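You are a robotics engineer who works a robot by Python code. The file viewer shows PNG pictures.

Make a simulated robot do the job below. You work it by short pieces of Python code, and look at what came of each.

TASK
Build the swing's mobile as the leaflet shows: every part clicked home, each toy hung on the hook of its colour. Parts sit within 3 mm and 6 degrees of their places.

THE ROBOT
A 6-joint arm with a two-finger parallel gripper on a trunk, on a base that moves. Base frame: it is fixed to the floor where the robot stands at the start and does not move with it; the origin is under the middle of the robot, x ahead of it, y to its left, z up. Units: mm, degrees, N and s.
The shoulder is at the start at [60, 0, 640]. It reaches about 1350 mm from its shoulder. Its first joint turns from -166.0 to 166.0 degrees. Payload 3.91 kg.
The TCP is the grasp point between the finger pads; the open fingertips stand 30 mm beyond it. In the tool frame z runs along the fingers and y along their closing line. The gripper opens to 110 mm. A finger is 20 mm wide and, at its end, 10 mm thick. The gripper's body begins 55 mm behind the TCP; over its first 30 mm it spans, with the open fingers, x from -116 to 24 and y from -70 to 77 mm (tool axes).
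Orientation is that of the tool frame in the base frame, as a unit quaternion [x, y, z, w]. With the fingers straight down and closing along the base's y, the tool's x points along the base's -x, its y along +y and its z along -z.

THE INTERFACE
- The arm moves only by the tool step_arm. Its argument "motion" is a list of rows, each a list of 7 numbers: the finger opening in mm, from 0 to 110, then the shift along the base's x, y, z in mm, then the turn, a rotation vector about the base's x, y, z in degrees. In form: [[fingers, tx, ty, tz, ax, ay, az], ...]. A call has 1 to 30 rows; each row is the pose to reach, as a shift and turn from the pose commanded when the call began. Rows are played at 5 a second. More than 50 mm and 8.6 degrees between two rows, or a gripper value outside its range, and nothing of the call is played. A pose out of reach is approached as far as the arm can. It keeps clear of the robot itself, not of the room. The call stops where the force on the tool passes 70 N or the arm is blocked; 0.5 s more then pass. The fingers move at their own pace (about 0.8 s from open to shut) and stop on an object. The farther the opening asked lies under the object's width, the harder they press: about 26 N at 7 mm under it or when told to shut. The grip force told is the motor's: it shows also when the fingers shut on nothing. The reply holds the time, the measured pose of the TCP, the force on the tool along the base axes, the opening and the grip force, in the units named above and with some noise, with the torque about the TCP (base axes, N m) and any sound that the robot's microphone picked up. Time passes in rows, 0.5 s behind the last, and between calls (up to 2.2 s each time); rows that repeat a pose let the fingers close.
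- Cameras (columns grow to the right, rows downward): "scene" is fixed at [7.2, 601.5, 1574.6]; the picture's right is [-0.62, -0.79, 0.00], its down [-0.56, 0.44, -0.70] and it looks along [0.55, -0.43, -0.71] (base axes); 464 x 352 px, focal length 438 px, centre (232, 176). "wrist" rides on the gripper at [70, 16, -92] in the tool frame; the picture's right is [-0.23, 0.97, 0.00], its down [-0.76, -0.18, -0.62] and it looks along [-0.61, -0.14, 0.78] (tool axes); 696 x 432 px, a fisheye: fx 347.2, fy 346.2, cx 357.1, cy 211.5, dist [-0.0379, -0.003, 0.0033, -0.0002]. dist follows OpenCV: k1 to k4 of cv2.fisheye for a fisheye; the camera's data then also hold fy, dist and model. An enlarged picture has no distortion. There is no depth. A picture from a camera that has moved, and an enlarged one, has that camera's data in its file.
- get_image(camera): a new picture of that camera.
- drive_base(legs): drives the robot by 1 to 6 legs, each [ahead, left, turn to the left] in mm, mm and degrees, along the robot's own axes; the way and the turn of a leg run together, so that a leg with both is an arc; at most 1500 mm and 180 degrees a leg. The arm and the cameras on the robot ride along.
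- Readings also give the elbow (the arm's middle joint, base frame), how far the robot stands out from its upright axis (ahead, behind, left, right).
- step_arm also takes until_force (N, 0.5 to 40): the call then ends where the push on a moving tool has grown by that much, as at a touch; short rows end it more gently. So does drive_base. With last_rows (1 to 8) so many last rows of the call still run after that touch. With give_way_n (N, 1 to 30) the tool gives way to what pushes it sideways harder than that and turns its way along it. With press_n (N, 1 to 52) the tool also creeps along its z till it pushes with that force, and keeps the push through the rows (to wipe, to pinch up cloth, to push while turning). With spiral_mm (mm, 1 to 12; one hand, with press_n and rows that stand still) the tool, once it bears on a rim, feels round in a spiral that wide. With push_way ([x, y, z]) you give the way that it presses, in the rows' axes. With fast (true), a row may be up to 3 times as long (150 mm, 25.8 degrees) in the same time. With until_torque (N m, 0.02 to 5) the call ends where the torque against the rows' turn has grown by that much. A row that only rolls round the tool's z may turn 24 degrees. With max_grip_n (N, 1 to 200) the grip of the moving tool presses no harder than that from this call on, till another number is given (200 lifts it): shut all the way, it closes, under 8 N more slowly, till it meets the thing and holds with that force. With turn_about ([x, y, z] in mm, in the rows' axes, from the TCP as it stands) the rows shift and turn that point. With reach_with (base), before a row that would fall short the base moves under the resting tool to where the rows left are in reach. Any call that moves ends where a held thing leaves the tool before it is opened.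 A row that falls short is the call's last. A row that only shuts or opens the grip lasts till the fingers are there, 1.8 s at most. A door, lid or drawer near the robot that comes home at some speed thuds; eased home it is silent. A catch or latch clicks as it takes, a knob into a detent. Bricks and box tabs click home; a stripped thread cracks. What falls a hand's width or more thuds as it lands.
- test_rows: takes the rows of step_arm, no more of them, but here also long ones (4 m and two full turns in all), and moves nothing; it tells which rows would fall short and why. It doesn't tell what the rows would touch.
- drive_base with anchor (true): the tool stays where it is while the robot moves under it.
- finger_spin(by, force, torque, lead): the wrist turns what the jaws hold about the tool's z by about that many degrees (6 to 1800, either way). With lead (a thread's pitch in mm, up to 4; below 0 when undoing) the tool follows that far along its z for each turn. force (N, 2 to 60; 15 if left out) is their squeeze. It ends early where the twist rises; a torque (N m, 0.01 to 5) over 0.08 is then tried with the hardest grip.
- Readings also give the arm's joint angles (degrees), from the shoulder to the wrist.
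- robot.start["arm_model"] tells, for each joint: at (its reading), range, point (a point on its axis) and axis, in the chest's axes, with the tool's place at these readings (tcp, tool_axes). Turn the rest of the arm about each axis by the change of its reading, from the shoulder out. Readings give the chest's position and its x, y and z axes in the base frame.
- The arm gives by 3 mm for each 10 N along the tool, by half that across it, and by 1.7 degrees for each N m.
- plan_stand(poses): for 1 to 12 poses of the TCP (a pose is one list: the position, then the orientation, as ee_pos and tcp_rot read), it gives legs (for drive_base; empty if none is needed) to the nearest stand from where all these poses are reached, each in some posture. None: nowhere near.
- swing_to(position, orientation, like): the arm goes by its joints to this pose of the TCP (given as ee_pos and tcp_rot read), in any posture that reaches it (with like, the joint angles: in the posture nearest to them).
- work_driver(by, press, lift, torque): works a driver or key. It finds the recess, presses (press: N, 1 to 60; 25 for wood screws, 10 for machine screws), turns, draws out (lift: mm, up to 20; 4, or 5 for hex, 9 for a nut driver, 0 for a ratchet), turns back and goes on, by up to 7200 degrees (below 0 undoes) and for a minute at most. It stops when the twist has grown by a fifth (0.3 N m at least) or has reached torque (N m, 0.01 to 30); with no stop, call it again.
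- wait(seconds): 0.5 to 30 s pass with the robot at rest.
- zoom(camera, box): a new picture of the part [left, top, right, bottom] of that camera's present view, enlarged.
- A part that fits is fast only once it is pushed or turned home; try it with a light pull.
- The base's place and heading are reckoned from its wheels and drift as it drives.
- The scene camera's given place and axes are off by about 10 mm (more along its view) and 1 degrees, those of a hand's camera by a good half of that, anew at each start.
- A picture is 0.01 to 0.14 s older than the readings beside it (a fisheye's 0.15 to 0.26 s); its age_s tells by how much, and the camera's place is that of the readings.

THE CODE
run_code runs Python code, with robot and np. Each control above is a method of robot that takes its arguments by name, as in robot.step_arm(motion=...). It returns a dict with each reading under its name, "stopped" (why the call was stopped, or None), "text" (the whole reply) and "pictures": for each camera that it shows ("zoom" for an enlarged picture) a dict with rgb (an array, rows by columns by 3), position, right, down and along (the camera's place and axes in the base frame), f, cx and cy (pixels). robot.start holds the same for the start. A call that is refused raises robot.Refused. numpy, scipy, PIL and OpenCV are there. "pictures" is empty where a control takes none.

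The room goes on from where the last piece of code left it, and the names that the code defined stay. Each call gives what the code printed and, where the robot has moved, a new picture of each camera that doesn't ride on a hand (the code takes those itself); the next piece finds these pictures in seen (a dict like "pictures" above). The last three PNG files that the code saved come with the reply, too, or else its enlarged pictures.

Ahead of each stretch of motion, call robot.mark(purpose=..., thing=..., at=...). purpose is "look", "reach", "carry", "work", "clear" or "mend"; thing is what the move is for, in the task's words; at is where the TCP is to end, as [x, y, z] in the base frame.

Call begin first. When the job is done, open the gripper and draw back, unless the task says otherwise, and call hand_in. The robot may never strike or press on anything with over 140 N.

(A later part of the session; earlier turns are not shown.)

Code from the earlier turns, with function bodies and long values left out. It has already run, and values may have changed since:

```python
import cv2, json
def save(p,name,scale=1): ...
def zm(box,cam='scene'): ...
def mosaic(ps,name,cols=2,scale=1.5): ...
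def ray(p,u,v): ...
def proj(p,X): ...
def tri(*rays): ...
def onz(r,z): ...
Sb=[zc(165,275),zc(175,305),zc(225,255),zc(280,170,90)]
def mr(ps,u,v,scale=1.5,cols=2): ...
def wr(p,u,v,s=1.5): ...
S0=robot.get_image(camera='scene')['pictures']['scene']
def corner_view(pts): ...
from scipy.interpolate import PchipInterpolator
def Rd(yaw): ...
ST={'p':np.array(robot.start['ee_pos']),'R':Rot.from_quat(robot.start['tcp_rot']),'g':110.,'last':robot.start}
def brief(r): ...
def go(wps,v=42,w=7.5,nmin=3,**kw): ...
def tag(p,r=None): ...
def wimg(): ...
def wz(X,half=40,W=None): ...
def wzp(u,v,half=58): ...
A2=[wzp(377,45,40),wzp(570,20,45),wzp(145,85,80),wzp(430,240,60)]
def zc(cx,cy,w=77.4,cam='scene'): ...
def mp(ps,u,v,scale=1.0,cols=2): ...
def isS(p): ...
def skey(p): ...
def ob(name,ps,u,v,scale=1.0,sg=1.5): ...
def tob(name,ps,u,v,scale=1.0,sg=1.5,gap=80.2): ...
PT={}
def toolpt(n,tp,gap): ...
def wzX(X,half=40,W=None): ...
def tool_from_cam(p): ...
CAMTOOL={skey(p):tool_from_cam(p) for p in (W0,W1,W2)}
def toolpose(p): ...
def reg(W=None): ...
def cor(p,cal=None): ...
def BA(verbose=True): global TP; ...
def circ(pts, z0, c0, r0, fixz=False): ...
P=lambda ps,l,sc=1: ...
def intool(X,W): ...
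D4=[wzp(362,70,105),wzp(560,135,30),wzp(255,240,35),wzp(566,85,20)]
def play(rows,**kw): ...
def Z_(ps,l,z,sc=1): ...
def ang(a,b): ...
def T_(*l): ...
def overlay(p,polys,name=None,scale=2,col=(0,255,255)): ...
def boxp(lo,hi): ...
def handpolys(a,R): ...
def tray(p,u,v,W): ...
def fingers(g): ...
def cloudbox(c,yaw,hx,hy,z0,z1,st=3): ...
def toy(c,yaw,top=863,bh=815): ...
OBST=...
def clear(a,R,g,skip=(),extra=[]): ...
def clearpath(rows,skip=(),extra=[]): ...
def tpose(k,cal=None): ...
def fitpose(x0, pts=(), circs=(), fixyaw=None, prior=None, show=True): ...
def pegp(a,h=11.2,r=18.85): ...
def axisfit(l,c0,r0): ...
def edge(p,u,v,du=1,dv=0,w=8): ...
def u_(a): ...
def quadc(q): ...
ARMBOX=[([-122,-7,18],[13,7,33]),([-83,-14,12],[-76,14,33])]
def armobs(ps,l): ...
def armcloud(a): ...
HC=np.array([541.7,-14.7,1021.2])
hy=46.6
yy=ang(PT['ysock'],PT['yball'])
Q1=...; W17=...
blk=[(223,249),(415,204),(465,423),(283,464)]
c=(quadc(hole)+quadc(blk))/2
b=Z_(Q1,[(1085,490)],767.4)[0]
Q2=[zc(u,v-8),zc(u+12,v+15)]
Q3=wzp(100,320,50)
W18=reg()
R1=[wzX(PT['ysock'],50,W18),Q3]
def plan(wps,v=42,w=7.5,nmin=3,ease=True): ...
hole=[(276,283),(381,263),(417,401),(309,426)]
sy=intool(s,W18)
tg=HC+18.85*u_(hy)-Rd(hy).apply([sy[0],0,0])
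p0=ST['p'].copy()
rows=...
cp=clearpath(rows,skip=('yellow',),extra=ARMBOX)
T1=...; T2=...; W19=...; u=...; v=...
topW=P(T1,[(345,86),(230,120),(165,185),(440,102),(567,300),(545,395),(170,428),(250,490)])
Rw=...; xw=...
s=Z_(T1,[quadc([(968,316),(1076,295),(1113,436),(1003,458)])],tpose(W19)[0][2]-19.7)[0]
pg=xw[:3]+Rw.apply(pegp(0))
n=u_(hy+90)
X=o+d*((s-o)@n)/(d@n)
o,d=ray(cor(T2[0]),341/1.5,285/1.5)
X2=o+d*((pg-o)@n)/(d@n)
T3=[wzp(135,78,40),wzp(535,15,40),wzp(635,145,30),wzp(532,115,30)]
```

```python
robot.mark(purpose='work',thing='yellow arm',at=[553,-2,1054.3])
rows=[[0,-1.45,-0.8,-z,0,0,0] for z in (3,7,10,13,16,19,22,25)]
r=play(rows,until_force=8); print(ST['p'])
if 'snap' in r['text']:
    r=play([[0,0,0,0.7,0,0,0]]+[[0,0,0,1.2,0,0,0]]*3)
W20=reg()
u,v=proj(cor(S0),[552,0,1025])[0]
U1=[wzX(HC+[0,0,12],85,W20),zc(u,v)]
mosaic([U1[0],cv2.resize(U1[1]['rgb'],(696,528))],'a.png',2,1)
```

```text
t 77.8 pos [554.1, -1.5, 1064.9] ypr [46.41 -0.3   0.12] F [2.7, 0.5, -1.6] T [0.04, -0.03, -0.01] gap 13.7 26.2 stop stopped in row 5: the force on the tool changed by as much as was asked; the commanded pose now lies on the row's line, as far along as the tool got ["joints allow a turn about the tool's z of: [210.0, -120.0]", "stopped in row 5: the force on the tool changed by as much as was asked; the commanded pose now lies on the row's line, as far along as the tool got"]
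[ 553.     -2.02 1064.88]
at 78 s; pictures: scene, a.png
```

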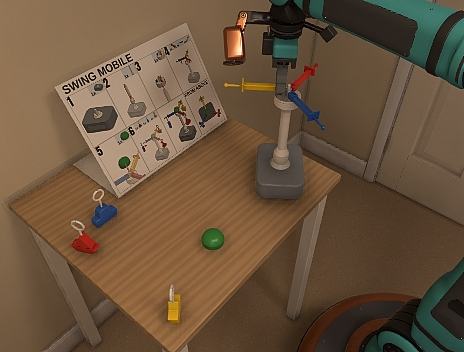

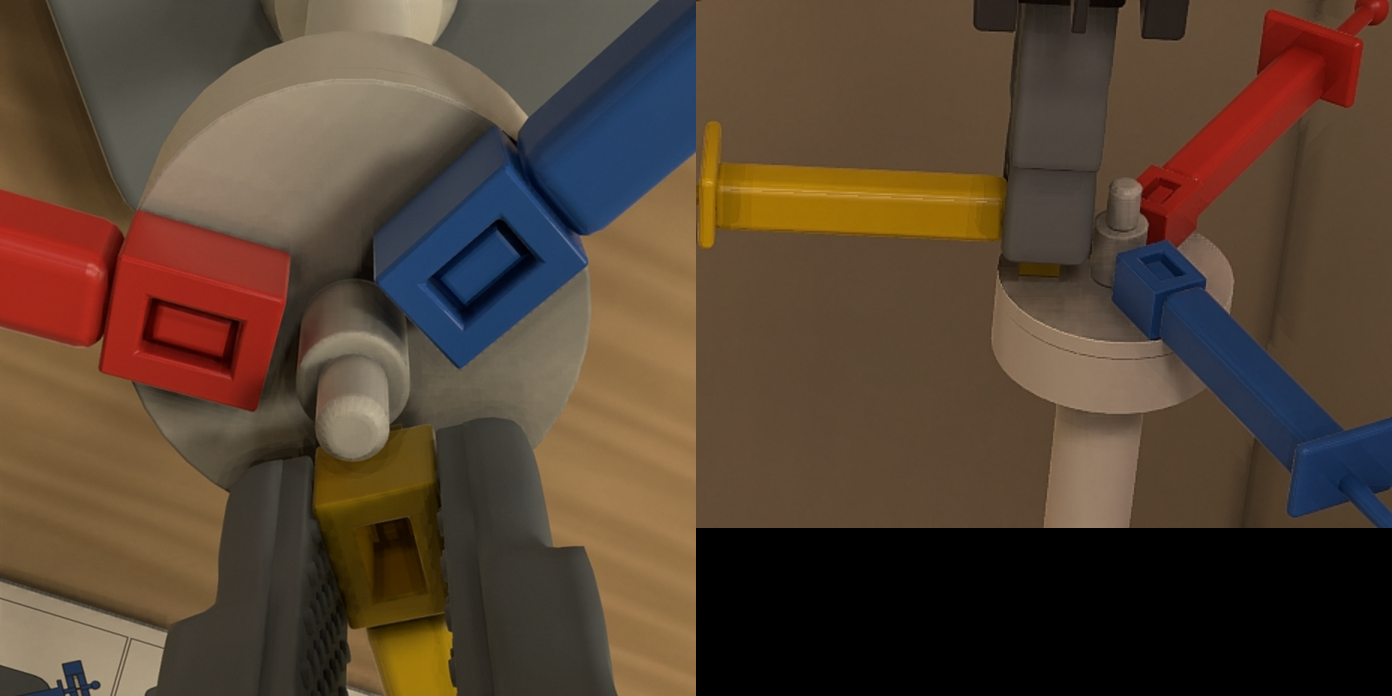

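```python
U0=U1[0]
topW=P(U0,[(360,78),(240,112),(160,185),(460,97),(590,315),(565,400),(165,430),(215,480)])
xw,Rw=fitpose([541.7,-14.7,1021.2,0,0,hy],pts=[([0,0,25.8],mp(U0,355,433)),(pegp(120),mp(U0,482,266)),(pegp(-120),mp(U0,191,331))],circs=[(29,0,topW)],prior=np.array([0,0,3,3,3,0]))
a,R=tpose(W20); s=a+R.apply([-0.29,0,19.7]); pg=xw[:3]+Rw.apply(pegp(0)); print(a,s,pg,(s-pg)@u_(hy),(s-pg)@u_(hy+90))
U2=[wzX(a+[0,0,-22],50,W20)]
u,v=proj(cor(S0),HC+85*u_(hy)+[0,0,15])[0]; U2.append(zc(u,v))
mosaic([U2[0],cv2.resize(U2[1]['rgb'],(696,528))],'a.png',2,1)
# scene: finger and peg edges
for uu,vv in [(1003,235),(1091,240),(1019,270),(1060,271)]:
    p,e1,e2=edge(U1[1],(uu-696)/1.5,vv/1.5,w=4); o,d=ray(cor(p),e1,e2); n=u_(hy+90)
    for off in ((7,17) if vv<250 else (-3,3)):
        X=o+d*((pg+off*n-o)@n)/(d@n); print(uu,off,round((X-pg)@u_(hy),2),round(X[2],1))
```

```text
pose [ 540.98  -14.37 1021.21   -0.02    0.01   46.83] rms 0.28 max 0.67
[ 553.44   -1.18 1064.72] [ 553.67   -0.93 1045.02] [ 553.88   -0.62 1032.4 ] -0.36327288837191773 -0.06018285581761573
1003 7 10.7 1036.0
1003 17 11.13 1042.6
1091 7 -11.05 1035.9
1091 17 -10.34 1042.4
1019 -3 5.0 1019.5
1019 3 5.3 1023.6
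1060 -3 -5.05 1019.8
1060 3 -4.68 1023.9
at 78 s; pictures: a.png
```

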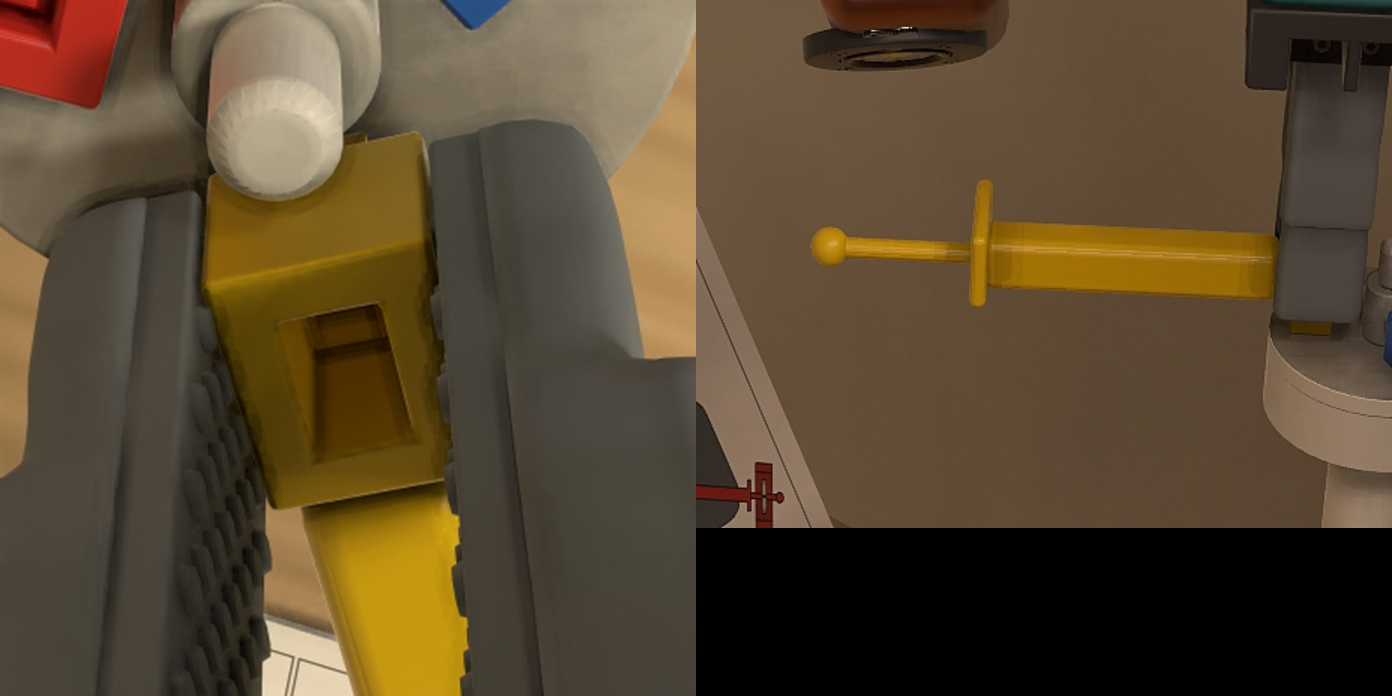

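```python
robot.mark(purpose='work',thing='yellow arm',at=[553.7,-1.6,1054.3])
rows=[[0,0.7,0.4,0,0,0,0]]+[[0,0.7,0.4,-z,0,0,0] for z in (2,4.5,7,9.5,12,14.5,17)]
r=play(rows,until_force=10); print(ST['p'])
if 'snap' in r['text']:
    r=play([[0,0,0,0.7,0,0,0]]+[[0,0,0,1.2,0,0,0]]*3)
W21=reg()
u,v=proj(cor(S0),[552,0,1025])[0]
U3=[wzX(HC+[0,0,12],95,W21),zc(u,v)]
mosaic([U3[0],cv2.resize(U3[1]['rgb'],(696,528))],'a.png',2,1)
```

```text
t 80.0 pos [555.8, -1.2, 1054.8] ypr [46.56 -0.21 -0.09] F [1.9, 0.4, 1.8] T [0.02, -0.03, -0.01] gap 13.7 26.4 stop stopped in row 8: the force on the tool changed by as much as was asked; the commanded pose now lies on the row's line, as far along as the tool got ["joints allow a turn about the tool's z of: [210.0, -120.0]", 'heard: snap', "stopped in row 8: the force on the tool changed by as much as was asked; the commanded pose now lies on the row's line, as far along as the tool got"]
[ 553.7    -1.62 1054.78]
t 80.8 pos [555.8, -1.2, 1054.8] ypr [46.56 -0.21 -0.09] F [1.4, 0.3, -2.8] T [-0.01, -0.04, 0.0] gap 13.7 25.8 stop None ['mean force: [1.96, 0.29, -2.5]', "joints allow a turn about the tool's z of: [210.0, -120.0]"]
at 81 s; pictures: scene, a.png
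```

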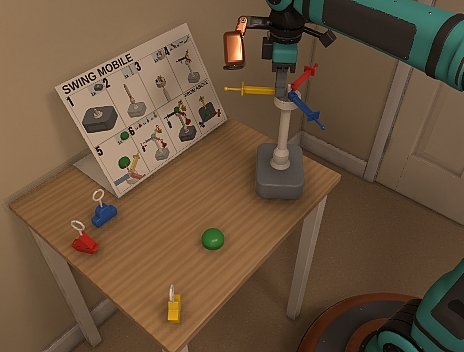

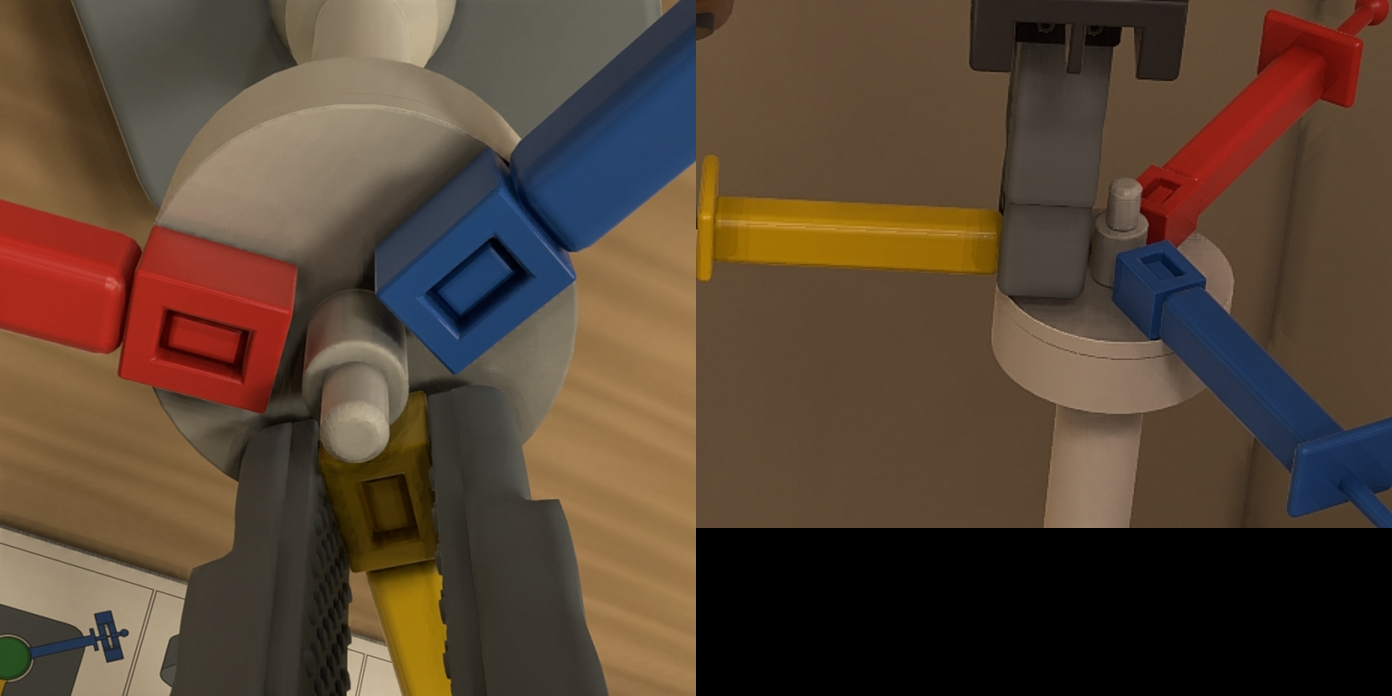

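```python
OBST['yellowarm']=armcloud(hy)
print('cap',circ(P(D4,[(1065,206),(900,280),(826,410),(960,235)])+P(Sb,[(240,750),(170,728),(310,728)],1.5)+P(A2,[(340,148),(250,175),(440,183)])+P(T3,[(1055,902),(920,958),(838,1095)]),760.3,(482,245),26,True))
CAP=np.array([485.7,243.8,760.3])
robot.mark(purpose='clear',thing='yellow arm',at=[553,5,1095])
r=play([[24,0.3,0,0,0,0,0]])
p0=ST['p'].copy()
rows=plan([(p0+[0,0,30],Rd(hy),26),(p0+[-8,30,42],Rd(hy),40),([505,170,1030],Rd(hy),66),([CAP[0],CAP[1]-4,910],Rd(hy),70),([CAP[0],CAP[1],845],Rd(hy),70)])
cp=clearpath(rows); print(len(rows),cp,robot.test_rows(motion=rows.tolist())['text'])
robot.mark(purpose='reach',thing='cap',at=[485.7,243.8,792])
if all(v[0]>15 or v[1]==0 for v in cp.values()):
    r=play(rows)
    W22=reg(); save(W22,'a.png',1.5)
    V1=[wzX(CAP+[0,0,12],65,W22),wzX([645.8,480,815],45,W22),wzX([698.6,405,815],50,W22),wzX([386.8,413,815],70,W22)]
    mosaic(V1,'b.png',2,1)
    u,v=proj(cor(S0),HC+[0,0,10])[0]; V2=[zc(u,v),zc(u-35,v),zc(u+20,v+18),zc(u+15,v-18)]; mosaic(V2,'c.png',2,1.5)
```

```text
cap (array([486.71, 243.08,  26.52, 760.3 ]), np.float64(2.0586520932314833))
t 81.4 pos [554.7, -2.3, 1055.1] ypr [46.56 -0.21 -0.09] F [0.2, -0.7, -0.5] T [-0.02, -0.01, 0.02] gap 23.8 0.1 stop None ["joints allow a turn about the tool's z of: [210.0, -120.0]"]
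14 {'post': (15.3, 0), 'hub': (8.8, 0), 'redarm': (6.4, 0), 'bluearm': (6.4, 0), 'yellowarm': (5.0, 0), 'cap': (26.4, 13)} every row is in reach
t 84.6 pos [484.2, 245.1, 843.1] ypr [46.41 -0.09  0.21] F [0.0, 0.5, 0.1] T [-0.02, 0.02, 0.03] gap 69.7 0.1 stop None ["joints allow a turn about the tool's z of: [190.0, -150.0]"]
at 85 s; pictures: scene, a.png, b.png, c.png
```

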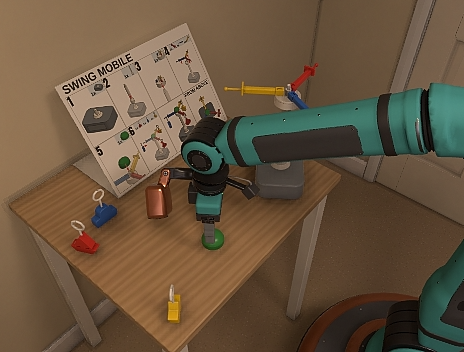

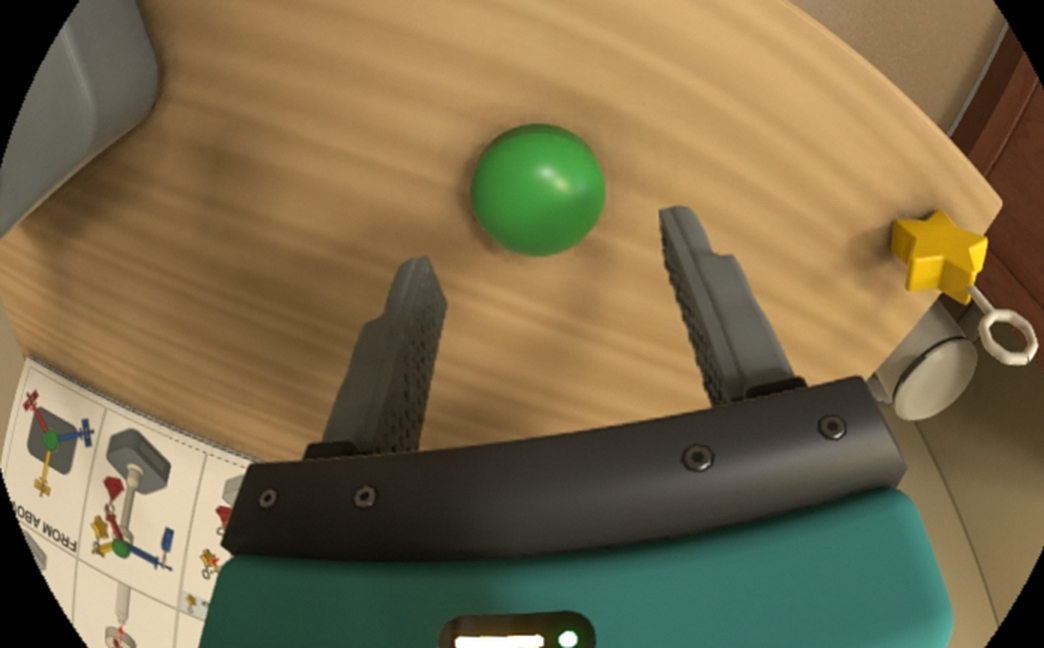

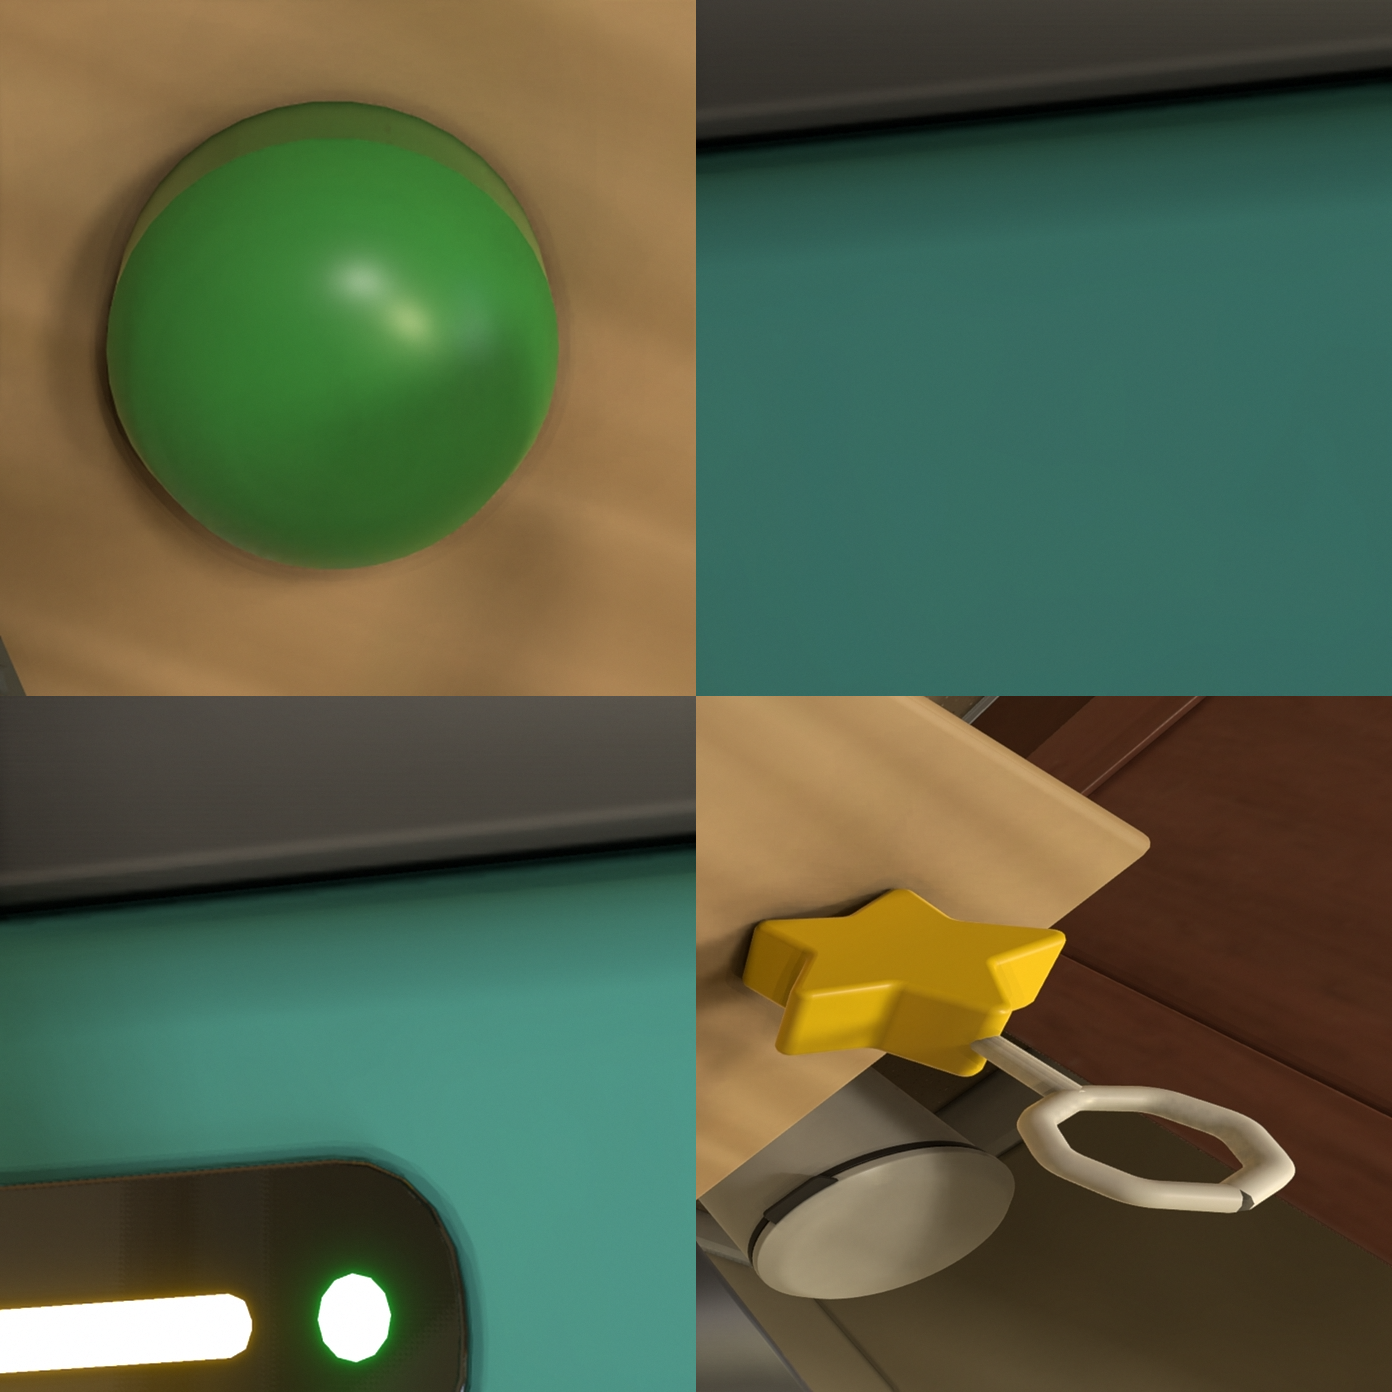

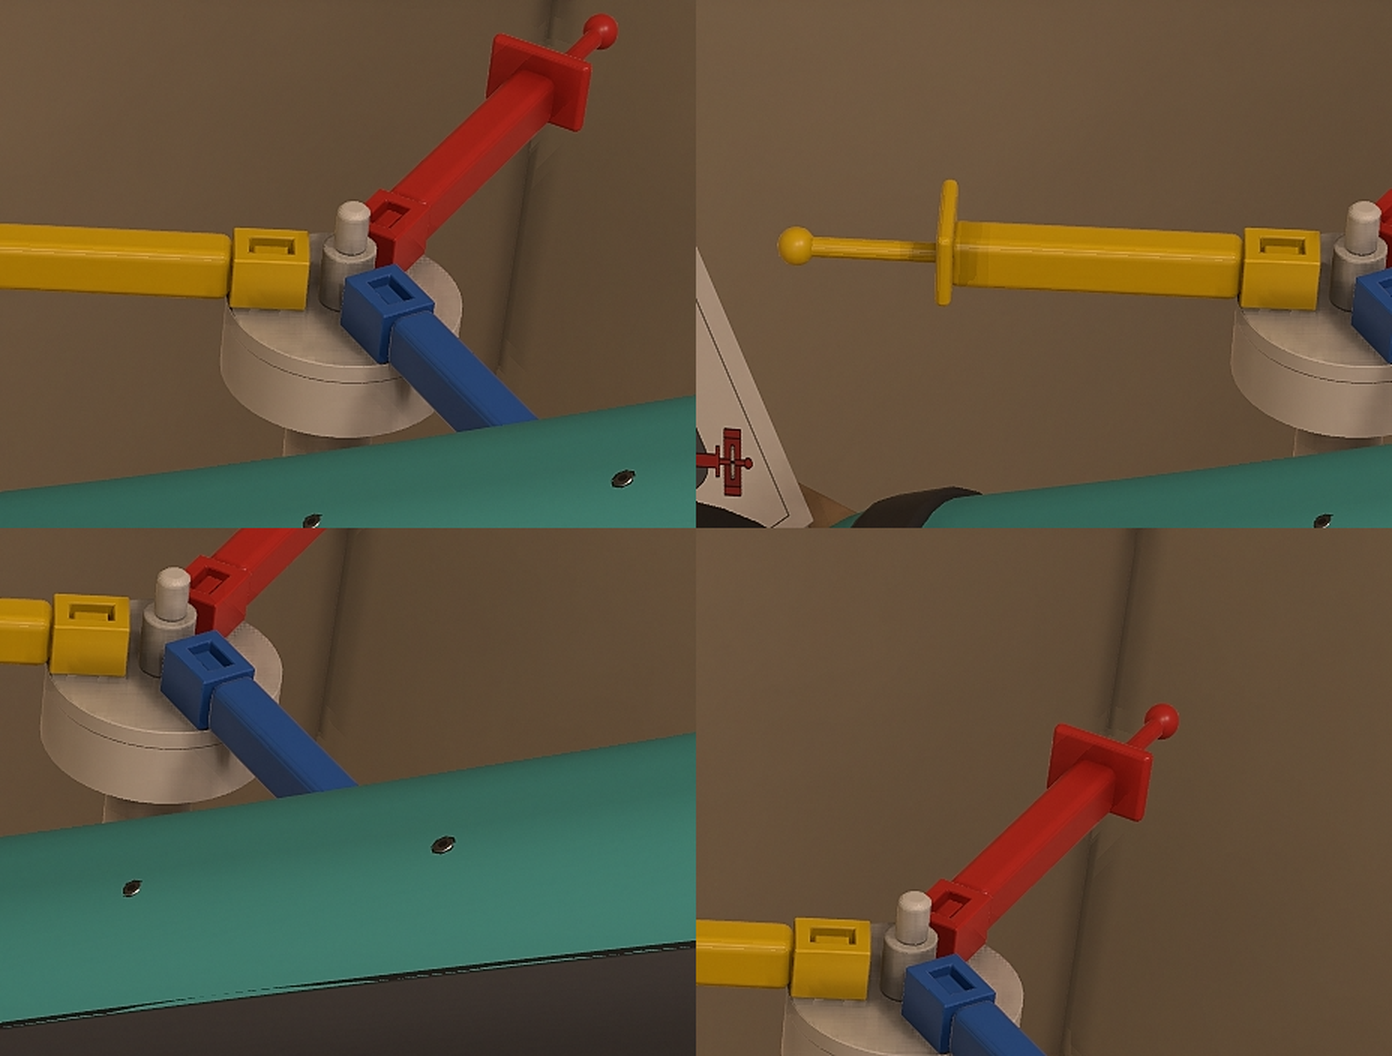

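```python
lo=[edge(*a,0,1,w=4) for a in P(V1,[(333,101),(230,127),(440,127),(280,108),(390,108)])]+[edge(*a,1,0,w=4) for a in P(V1,[(160,195),(508,195)])]
up=P(V1,[(333,138),(230,163),(440,165),(150,230),(525,238)])
c1,e=circ(lo,760.3,CAP,26,True); print(c1,e); c2,e=circ(up,772.5,CAP,26,True); print(c2,e,tpose(W22)[0],ST['p'],CAMTOOL[skey(W22)][0])
u,v=proj(cor(S0),CAP+[0,0,40])[0]; V3=zc(u,v); save(V3,'a.png',2)
```

```text
[484.96 241.58  24.26 760.3 ] 0.0809568478345426
[485.49 242.07  25.01 772.5 ] 0.13092398314335796 [485.08 244.75 844.23] [485.7 243.8 845. ] [485.34 245.36 844.6 ]
at 85 s; pictures: a.png
```

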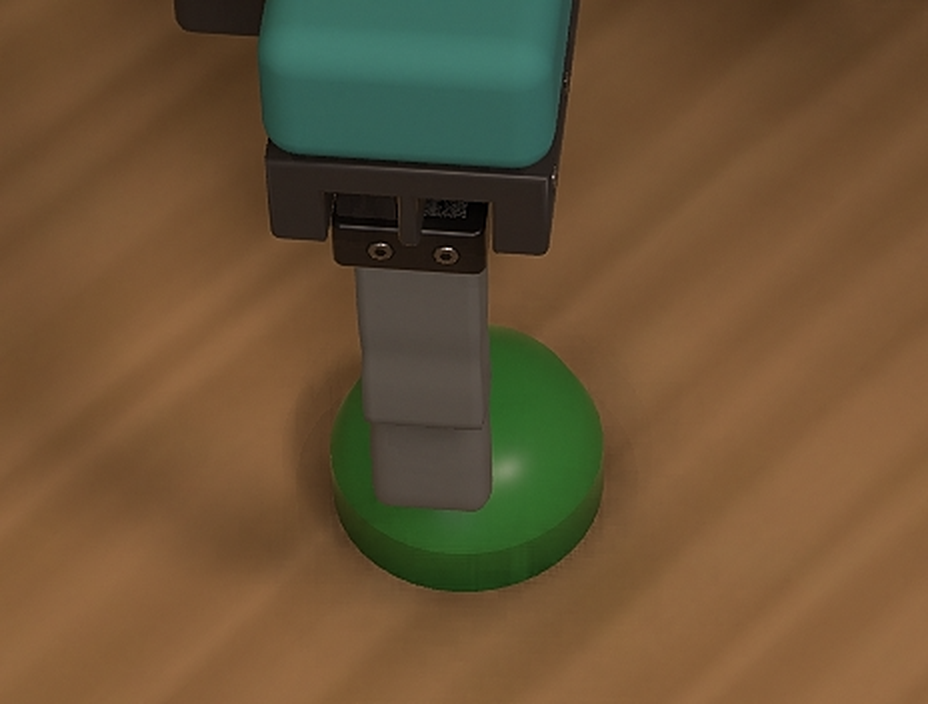

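```python
robot.mark(purpose='reach',thing='cap',at=[485.8,242.5,792.2])
r=go([([486.1,242.2,792.2],Rd(hy),62)],v=25)
r=play([[0,0,0,0,0,0,0]])
W23=reg(); X1=wzX(ST['p']+[0,0,-18],100,W23)
robot.mark(purpose='carry',thing='cap',at=[541.5,-14.6,1088])
r=go([(ST['p']+[2,-6,60],Rd(hy),0)],v=20)
W24=reg(); X2=wzX(ST['p']+[0,0,-18],100,W24)
mosaic([X1,X2],'a.png',2,1)
```

```text
t 85.8 pos [485.4, 244.1, 791.8] ypr [46.41  0.02  0.26] F [-0.1, -0.4, -0.2] T [0.02, -0.06, 0.0] gap 62.2 0.1 stop None ["joints allow a turn about the tool's z of: [190.0, -150.0]"]
t 87.2 pos [485.1, 244.0, 791.8] ypr [46.52 -0.06 -0.15] F [-0.4, 0.5, 1.3] T [0.03, 0.03, 0.0] gap 50.8 26.0 stop None ['mean force: [0.0, 0.19, 0.69]', "joints allow a turn about the tool's z of: [190.0, -150.0]"]
t 88.5 pos [487.1, 237.2, 852.2] ypr [46.52 -0.06 -0.15] F [0.1, 0.3, -0.5] T [-0.03, -0.01, 0.03] gap 50.8 26.0 stop None ["joints allow a turn about the tool's z of: [190.0, -150.0]"]
at 88 s; pictures: scene, a.png
```

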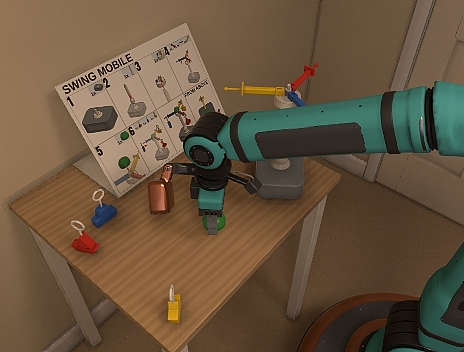

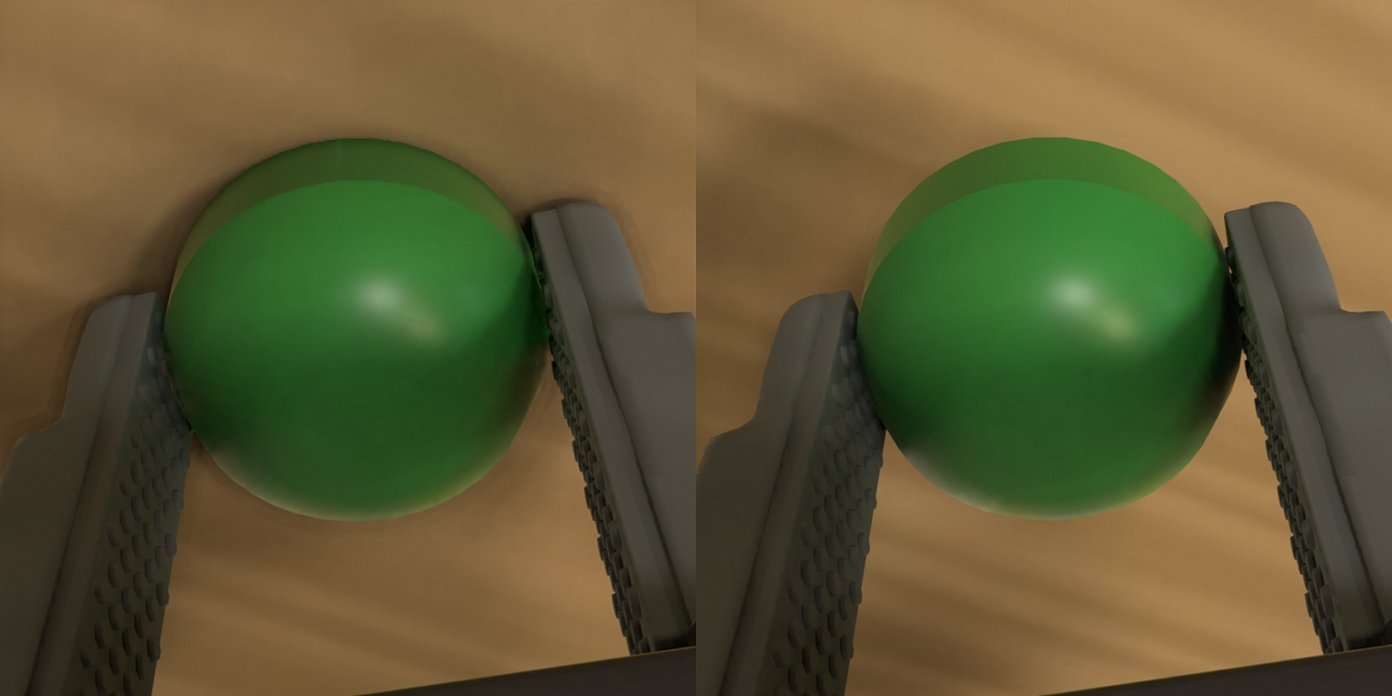

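```python
lo=[edge(*a,0,1,w=4) for a in P(X1,[(355,138),(270,160),(440,157),(310,144),(400,143)])]+[edge(*a,1,0,w=4) for a in P(X1,[(205,210),(505,205)])]
c1,e=circ(lo,760.3,CAP,26,True); sc_=intool([c1[0],c1[1],760.3],W23); print(c1,e,sc_)
c2,e=circ(P(X1,[(355,180),(270,197),(440,197),(200,245),(515,245)]),772.5,CAP,26,True); print(c2,intool([c2[0],c2[1],772.5],W23))
del OBST['cap']
tg=np.array([541.5,-14.6,1086.])
rows=plan([([498,200,980],Rd(hy),0),([522,80,1098],Rd(hy),0),(tg+[-3,14,16],Rd(hy),0),(tg,Rd(hy),0)],v=34)
cp=clearpath(rows,extra=[([-26,-26,0],[26,26,32])]); print(len(rows),cp)
if all(v[0]>15 or v[1]>=len(rows)-4 for v in cp.values()):
    r=play(rows)
    W25=reg(); save(W25,'a.png',1.5)
    Y1=[wzX(ST['p']+[0,0,-18],100,W25),wzX(HC+[0,0,-10],70,W25)]; mosaic(Y1,'b.png',2,1)
    u,v=proj(cor(S0),HC+[0,0,25])[0]; Y2=[zc(u,v),zc(u+25,v+22)]; mosaic(Y2,'c.png',2,1.5); print(tpose(W25)[0])
```

```text
[486.11 243.95  26.14 760.3 ] 0.04979460211550446 [-0.67 -0.02 31.66]
[486.63 244.21  26.71 772.5 ] [-1.22 -0.26 19.46]
15 {'hub': (7.0, 14), 'bluearm': (19.0, 14), 'yellowarm': (19.0, 14), 'redarm': (19.0, 14), 'post': (38.0, 14)}
t 91.8 pos [541.6, -14.7, 1086.0] ypr [46.52 -0.15  0.06] F [-0.6, 0.5, 0.1] T [-0.02, 0.0, 0.02] gap 50.8 25.9 stop None ["joints allow a turn about the tool's z of: [220.0, -120.0]"]
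[ 540.95  -14.07 1086.13]
at 92 s; pictures: scene, a.png, b.png, c.png
```

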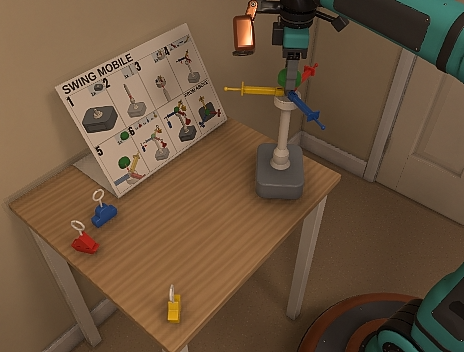

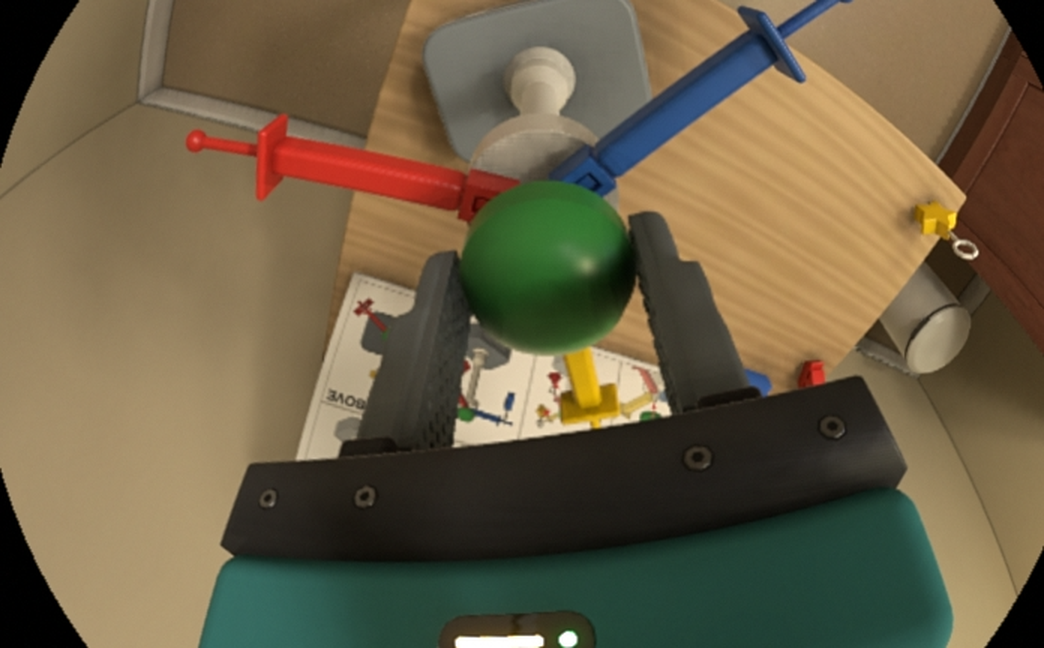

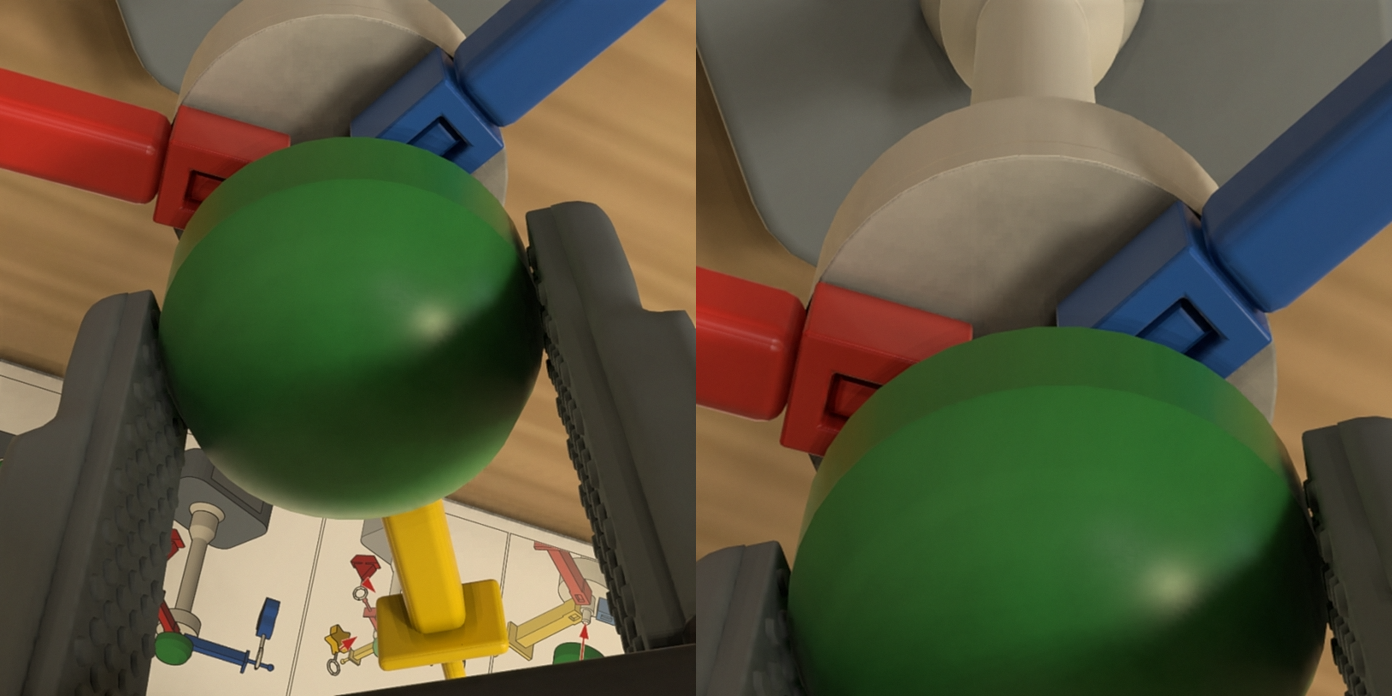

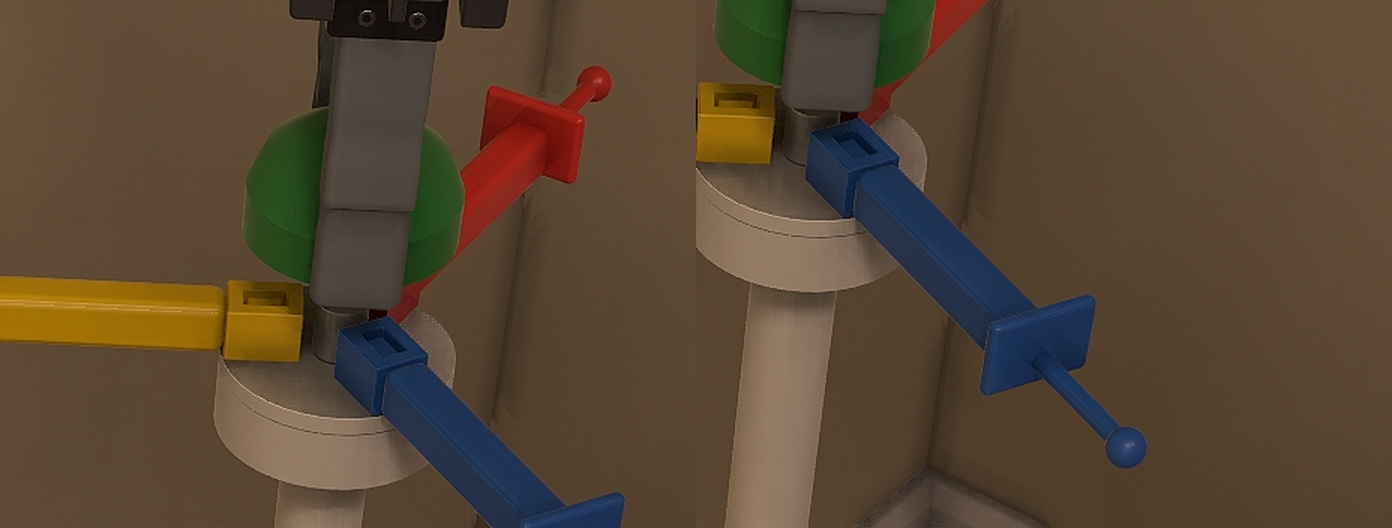

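```python
def lat(l,c):
    # signed side offset of the outline's middle from c, with radius
    out=[]
    for p,u,v in l:
        o,d=ray(cor(p),u,v); n=np.array([-d[1],d[0]])/np.hypot(d[0],d[1]); out.append((o[:2]-np.array(c[:2]))@n)
    return np.mean(out),abs(out[0]-out[1])/2,n
cs=lat([edge(*a,w=4) for a in P(Y2,[(244,210),(463,218)],1.5)],HC); hs=lat([edge(*a,w=4) for a in P(Y2,[(215,392),(455,375)],1.5)],HC); print(cs,hs)
a,R=tpose(W25)
lo=[edge(*q,0,1,w=4) for q in P(Y1,[(1058,326),(940,353),(1170,347),(1000,333),(1120,332)])]+[edge(*q,1,0,w=4) for q in P(Y1,[(845,425),(1262,412)])]
c1,e=circ(lo,a[2]-31.7,HC,26,True); print(c1,e,intool([c1[0],c1[1],c1[3]],W25))
tw=[edge(*q,0,1,w=4) for q in P(Y1,[(1040,155),(930,178),(1130,174),(870,220)])]+[edge(*q,1,0,w=3) for q in P(Y1,[(1276,385),(830,265)])]
c2,e=circ(tw,1021.2,HC,29,True); print(c2,e)
xw,Rw=fitpose([541.7,-14.7,1021.2,0,0,hy],circs=[(29,0,tw)],prior=np.array([0,0,3,3,3,3]))
Y3=[wzp(160,100,40),wzp(545,20,40)]; mosaic(Y3,'a.png',2,1)
```

```text
(np.float64(0.07569691420162172), np.float64(25.627313135141566), array([0.76, 0.65])) (np.float64(0.07406240235214234), np.float64(29.01437618328866), array([0.76, 0.64]))
[ 541.43  -13.52   26.07 1054.43] 0.044821410118110805 [-0.7   0.01 31.7 ]
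[ 540.46  -16.2    28.28 1021.2 ] 0.32956176812945515
pose [ 541.34  -15.87 1021.19   -0.     -0.01   46.6 ] rms 0.22 max 0.43
at 92 s; pictures: a.png
```

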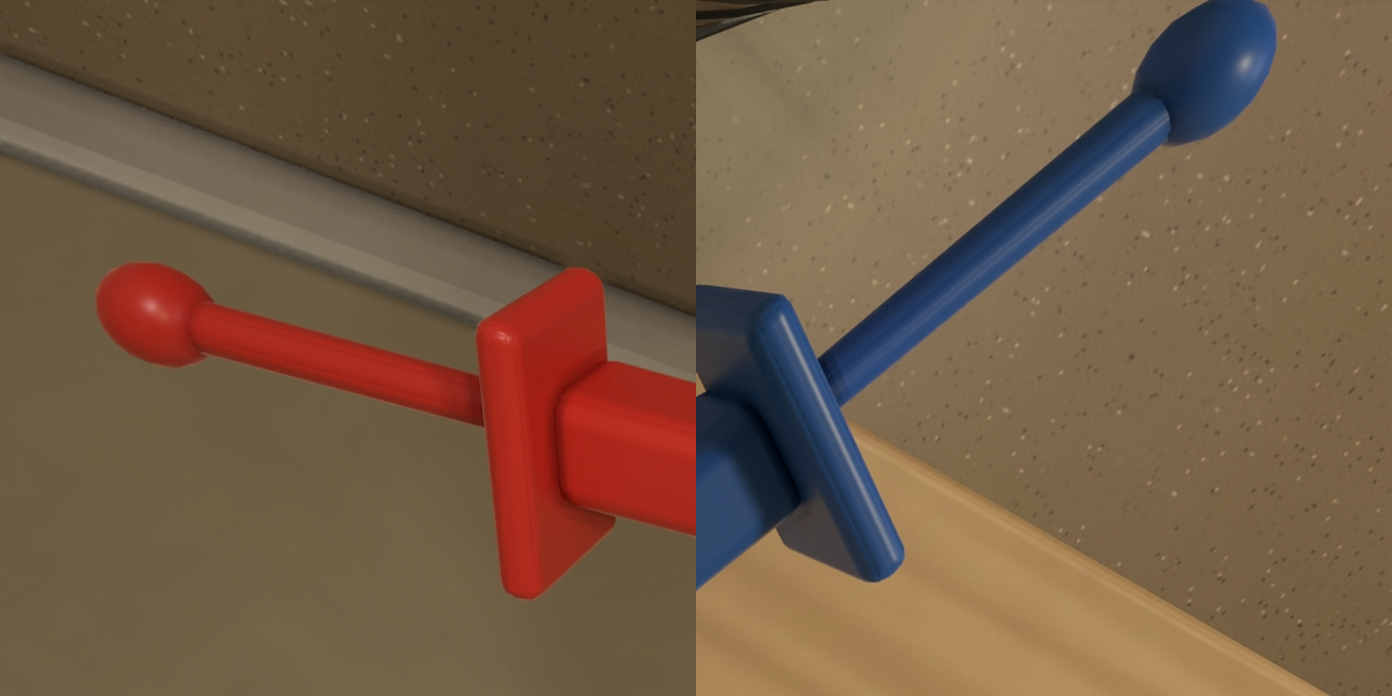

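```python
cc=np.array([541.2,-13.8,0])
ps=lat([edge(*q,w=4) for q in P(Y1,[(974,80),(1093,75)])],cc); print(ps)
hs=lat([edge(*q,w=4) for q in P(Y1,[(815,285),(1276,385)])],cc); print(hs)
cs=lat([edge(*q,w=4) for q in P(Y1,[(789,600),(1328,590)])],cc); print(cs)
```

```text
(np.float64(-1.4866637799340534), np.float64(10.81588906956103), array([-0.66,  0.75]))
(np.float64(-2.0199280071715293), np.float64(28.324305106715812), array([-0.8,  0.6]))
(np.float64(0.00892044894232491), np.float64(25.750082229325393), array([-0.79,  0.61]))
at 92 s; pictures: none, as the robot has not moved
```

```python
robot.mark(purpose='work',thing='cap',at=[542,-15,1068])
rows=[[0,1.0,-1.05,-z,0,0,0] for z in (2,5,8,11,14,17,20,23)]
r=play(rows,until_force=9); print(ST['p'])
if 'snap' in r['text']:
    r=play([[0,0,0,0.7,0,0,0]]+[[0,0,0,1.2,0,0,0]]*3)
W26=reg()
u,v=proj(cor(S0),HC+[0,0,20])[0]
Z1=[wzX(HC+[0,0,25],110,W26),zc(u,v)]
mosaic([Z1[0],cv2.resize(Z1[1]['rgb'],(696,528))],'a.png',2,1)
```

```text
t 94.1 pos [541.4, -16.7, 1068.4] ypr [46.52 -0.14  0.32] F [-2.5, 2.9, 1.3] T [0.11, 0.08, 0.02] gap 50.8 25.9 stop stopped in row 8: the force on the tool changed by as much as was asked; the commanded pose now lies on the row's line, as far along as the tool got ["joints allow a turn about the tool's z of: [220.0, -120.0]", "stopped in row 8: the force on the tool changed by as much as was asked; the commanded pose now lies on the row's line, as far along as the tool got"]
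[ 542.5   -15.65 1068.4 ]
at 94 s; pictures: scene, a.png
```

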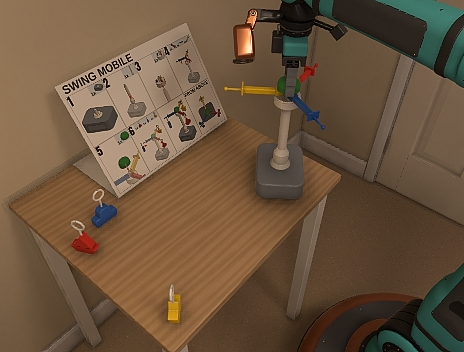

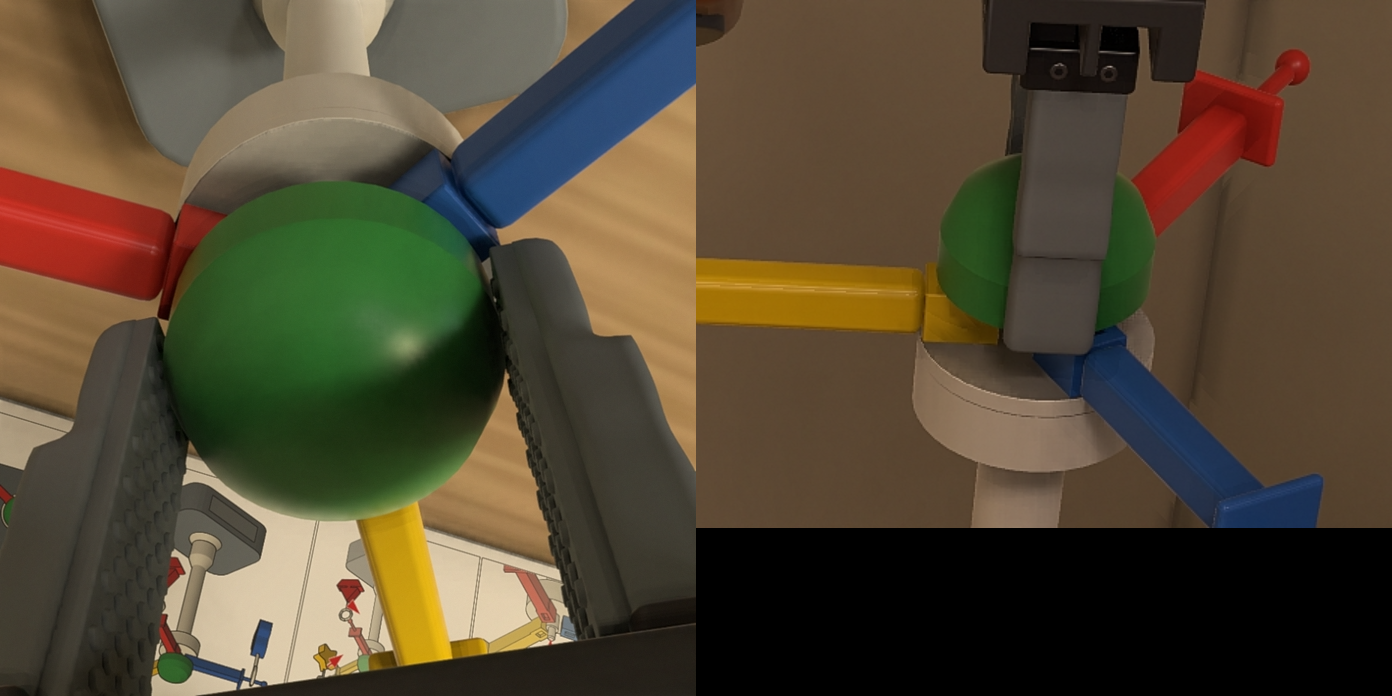

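```python
robot.mark(purpose='work',thing='cap',at=[541.8,-15,1067])
rows=[[0,-0.45,0.55,-z,0,0,0] for z in (0.5,2,3.5,5,6.5,8)]
r=play(rows,until_force=17); print(ST['p'])
if 'snap' in r['text']:
    r=play([[0,0,0,0.8,0,0,0]]+[[0,0,0,1.4,0,0,0]]*3)
W27=reg()
Z2=[wzX(HC+[0,0,25],110,W27),zc(u,v)]
mosaic([Z2[0],cv2.resize(Z2[1]['rgb'],(696,528))],'a.png',2,1)
```

```text
t 96.1 pos [540.0, -16.1, 1068.1] ypr [46.41 -0.03  0.36] F [-2.1, 2.0, 0.4] T [0.05, 0.09, -0.03] gap 50.8 26.0 stop stopped in row 6: the force on the tool changed by as much as was asked; the commanded pose now lies on the row's line, as far along as the tool got ["joints allow a turn about the tool's z of: [220.0, -120.0]", 'heard: snap', "stopped in row 6: the force on the tool changed by as much as was asked; the commanded pose now lies on the row's line, as far along as the tool got"]
[ 542.05  -15.1  1067.9 ]
t 96.9 pos [540.0, -15.9, 1068.1] ypr [46.41 -0.09  0.21] F [-1.7, 1.1, -5.3] T [0.03, 0.03, 0.01] gap 50.8 26.3 stop None ['mean force: [-2.6, 0.97, -3.72]', "joints allow a turn about the tool's z of: [220.0, -120.0]"]
at 97 s; pictures: scene, a.png
```

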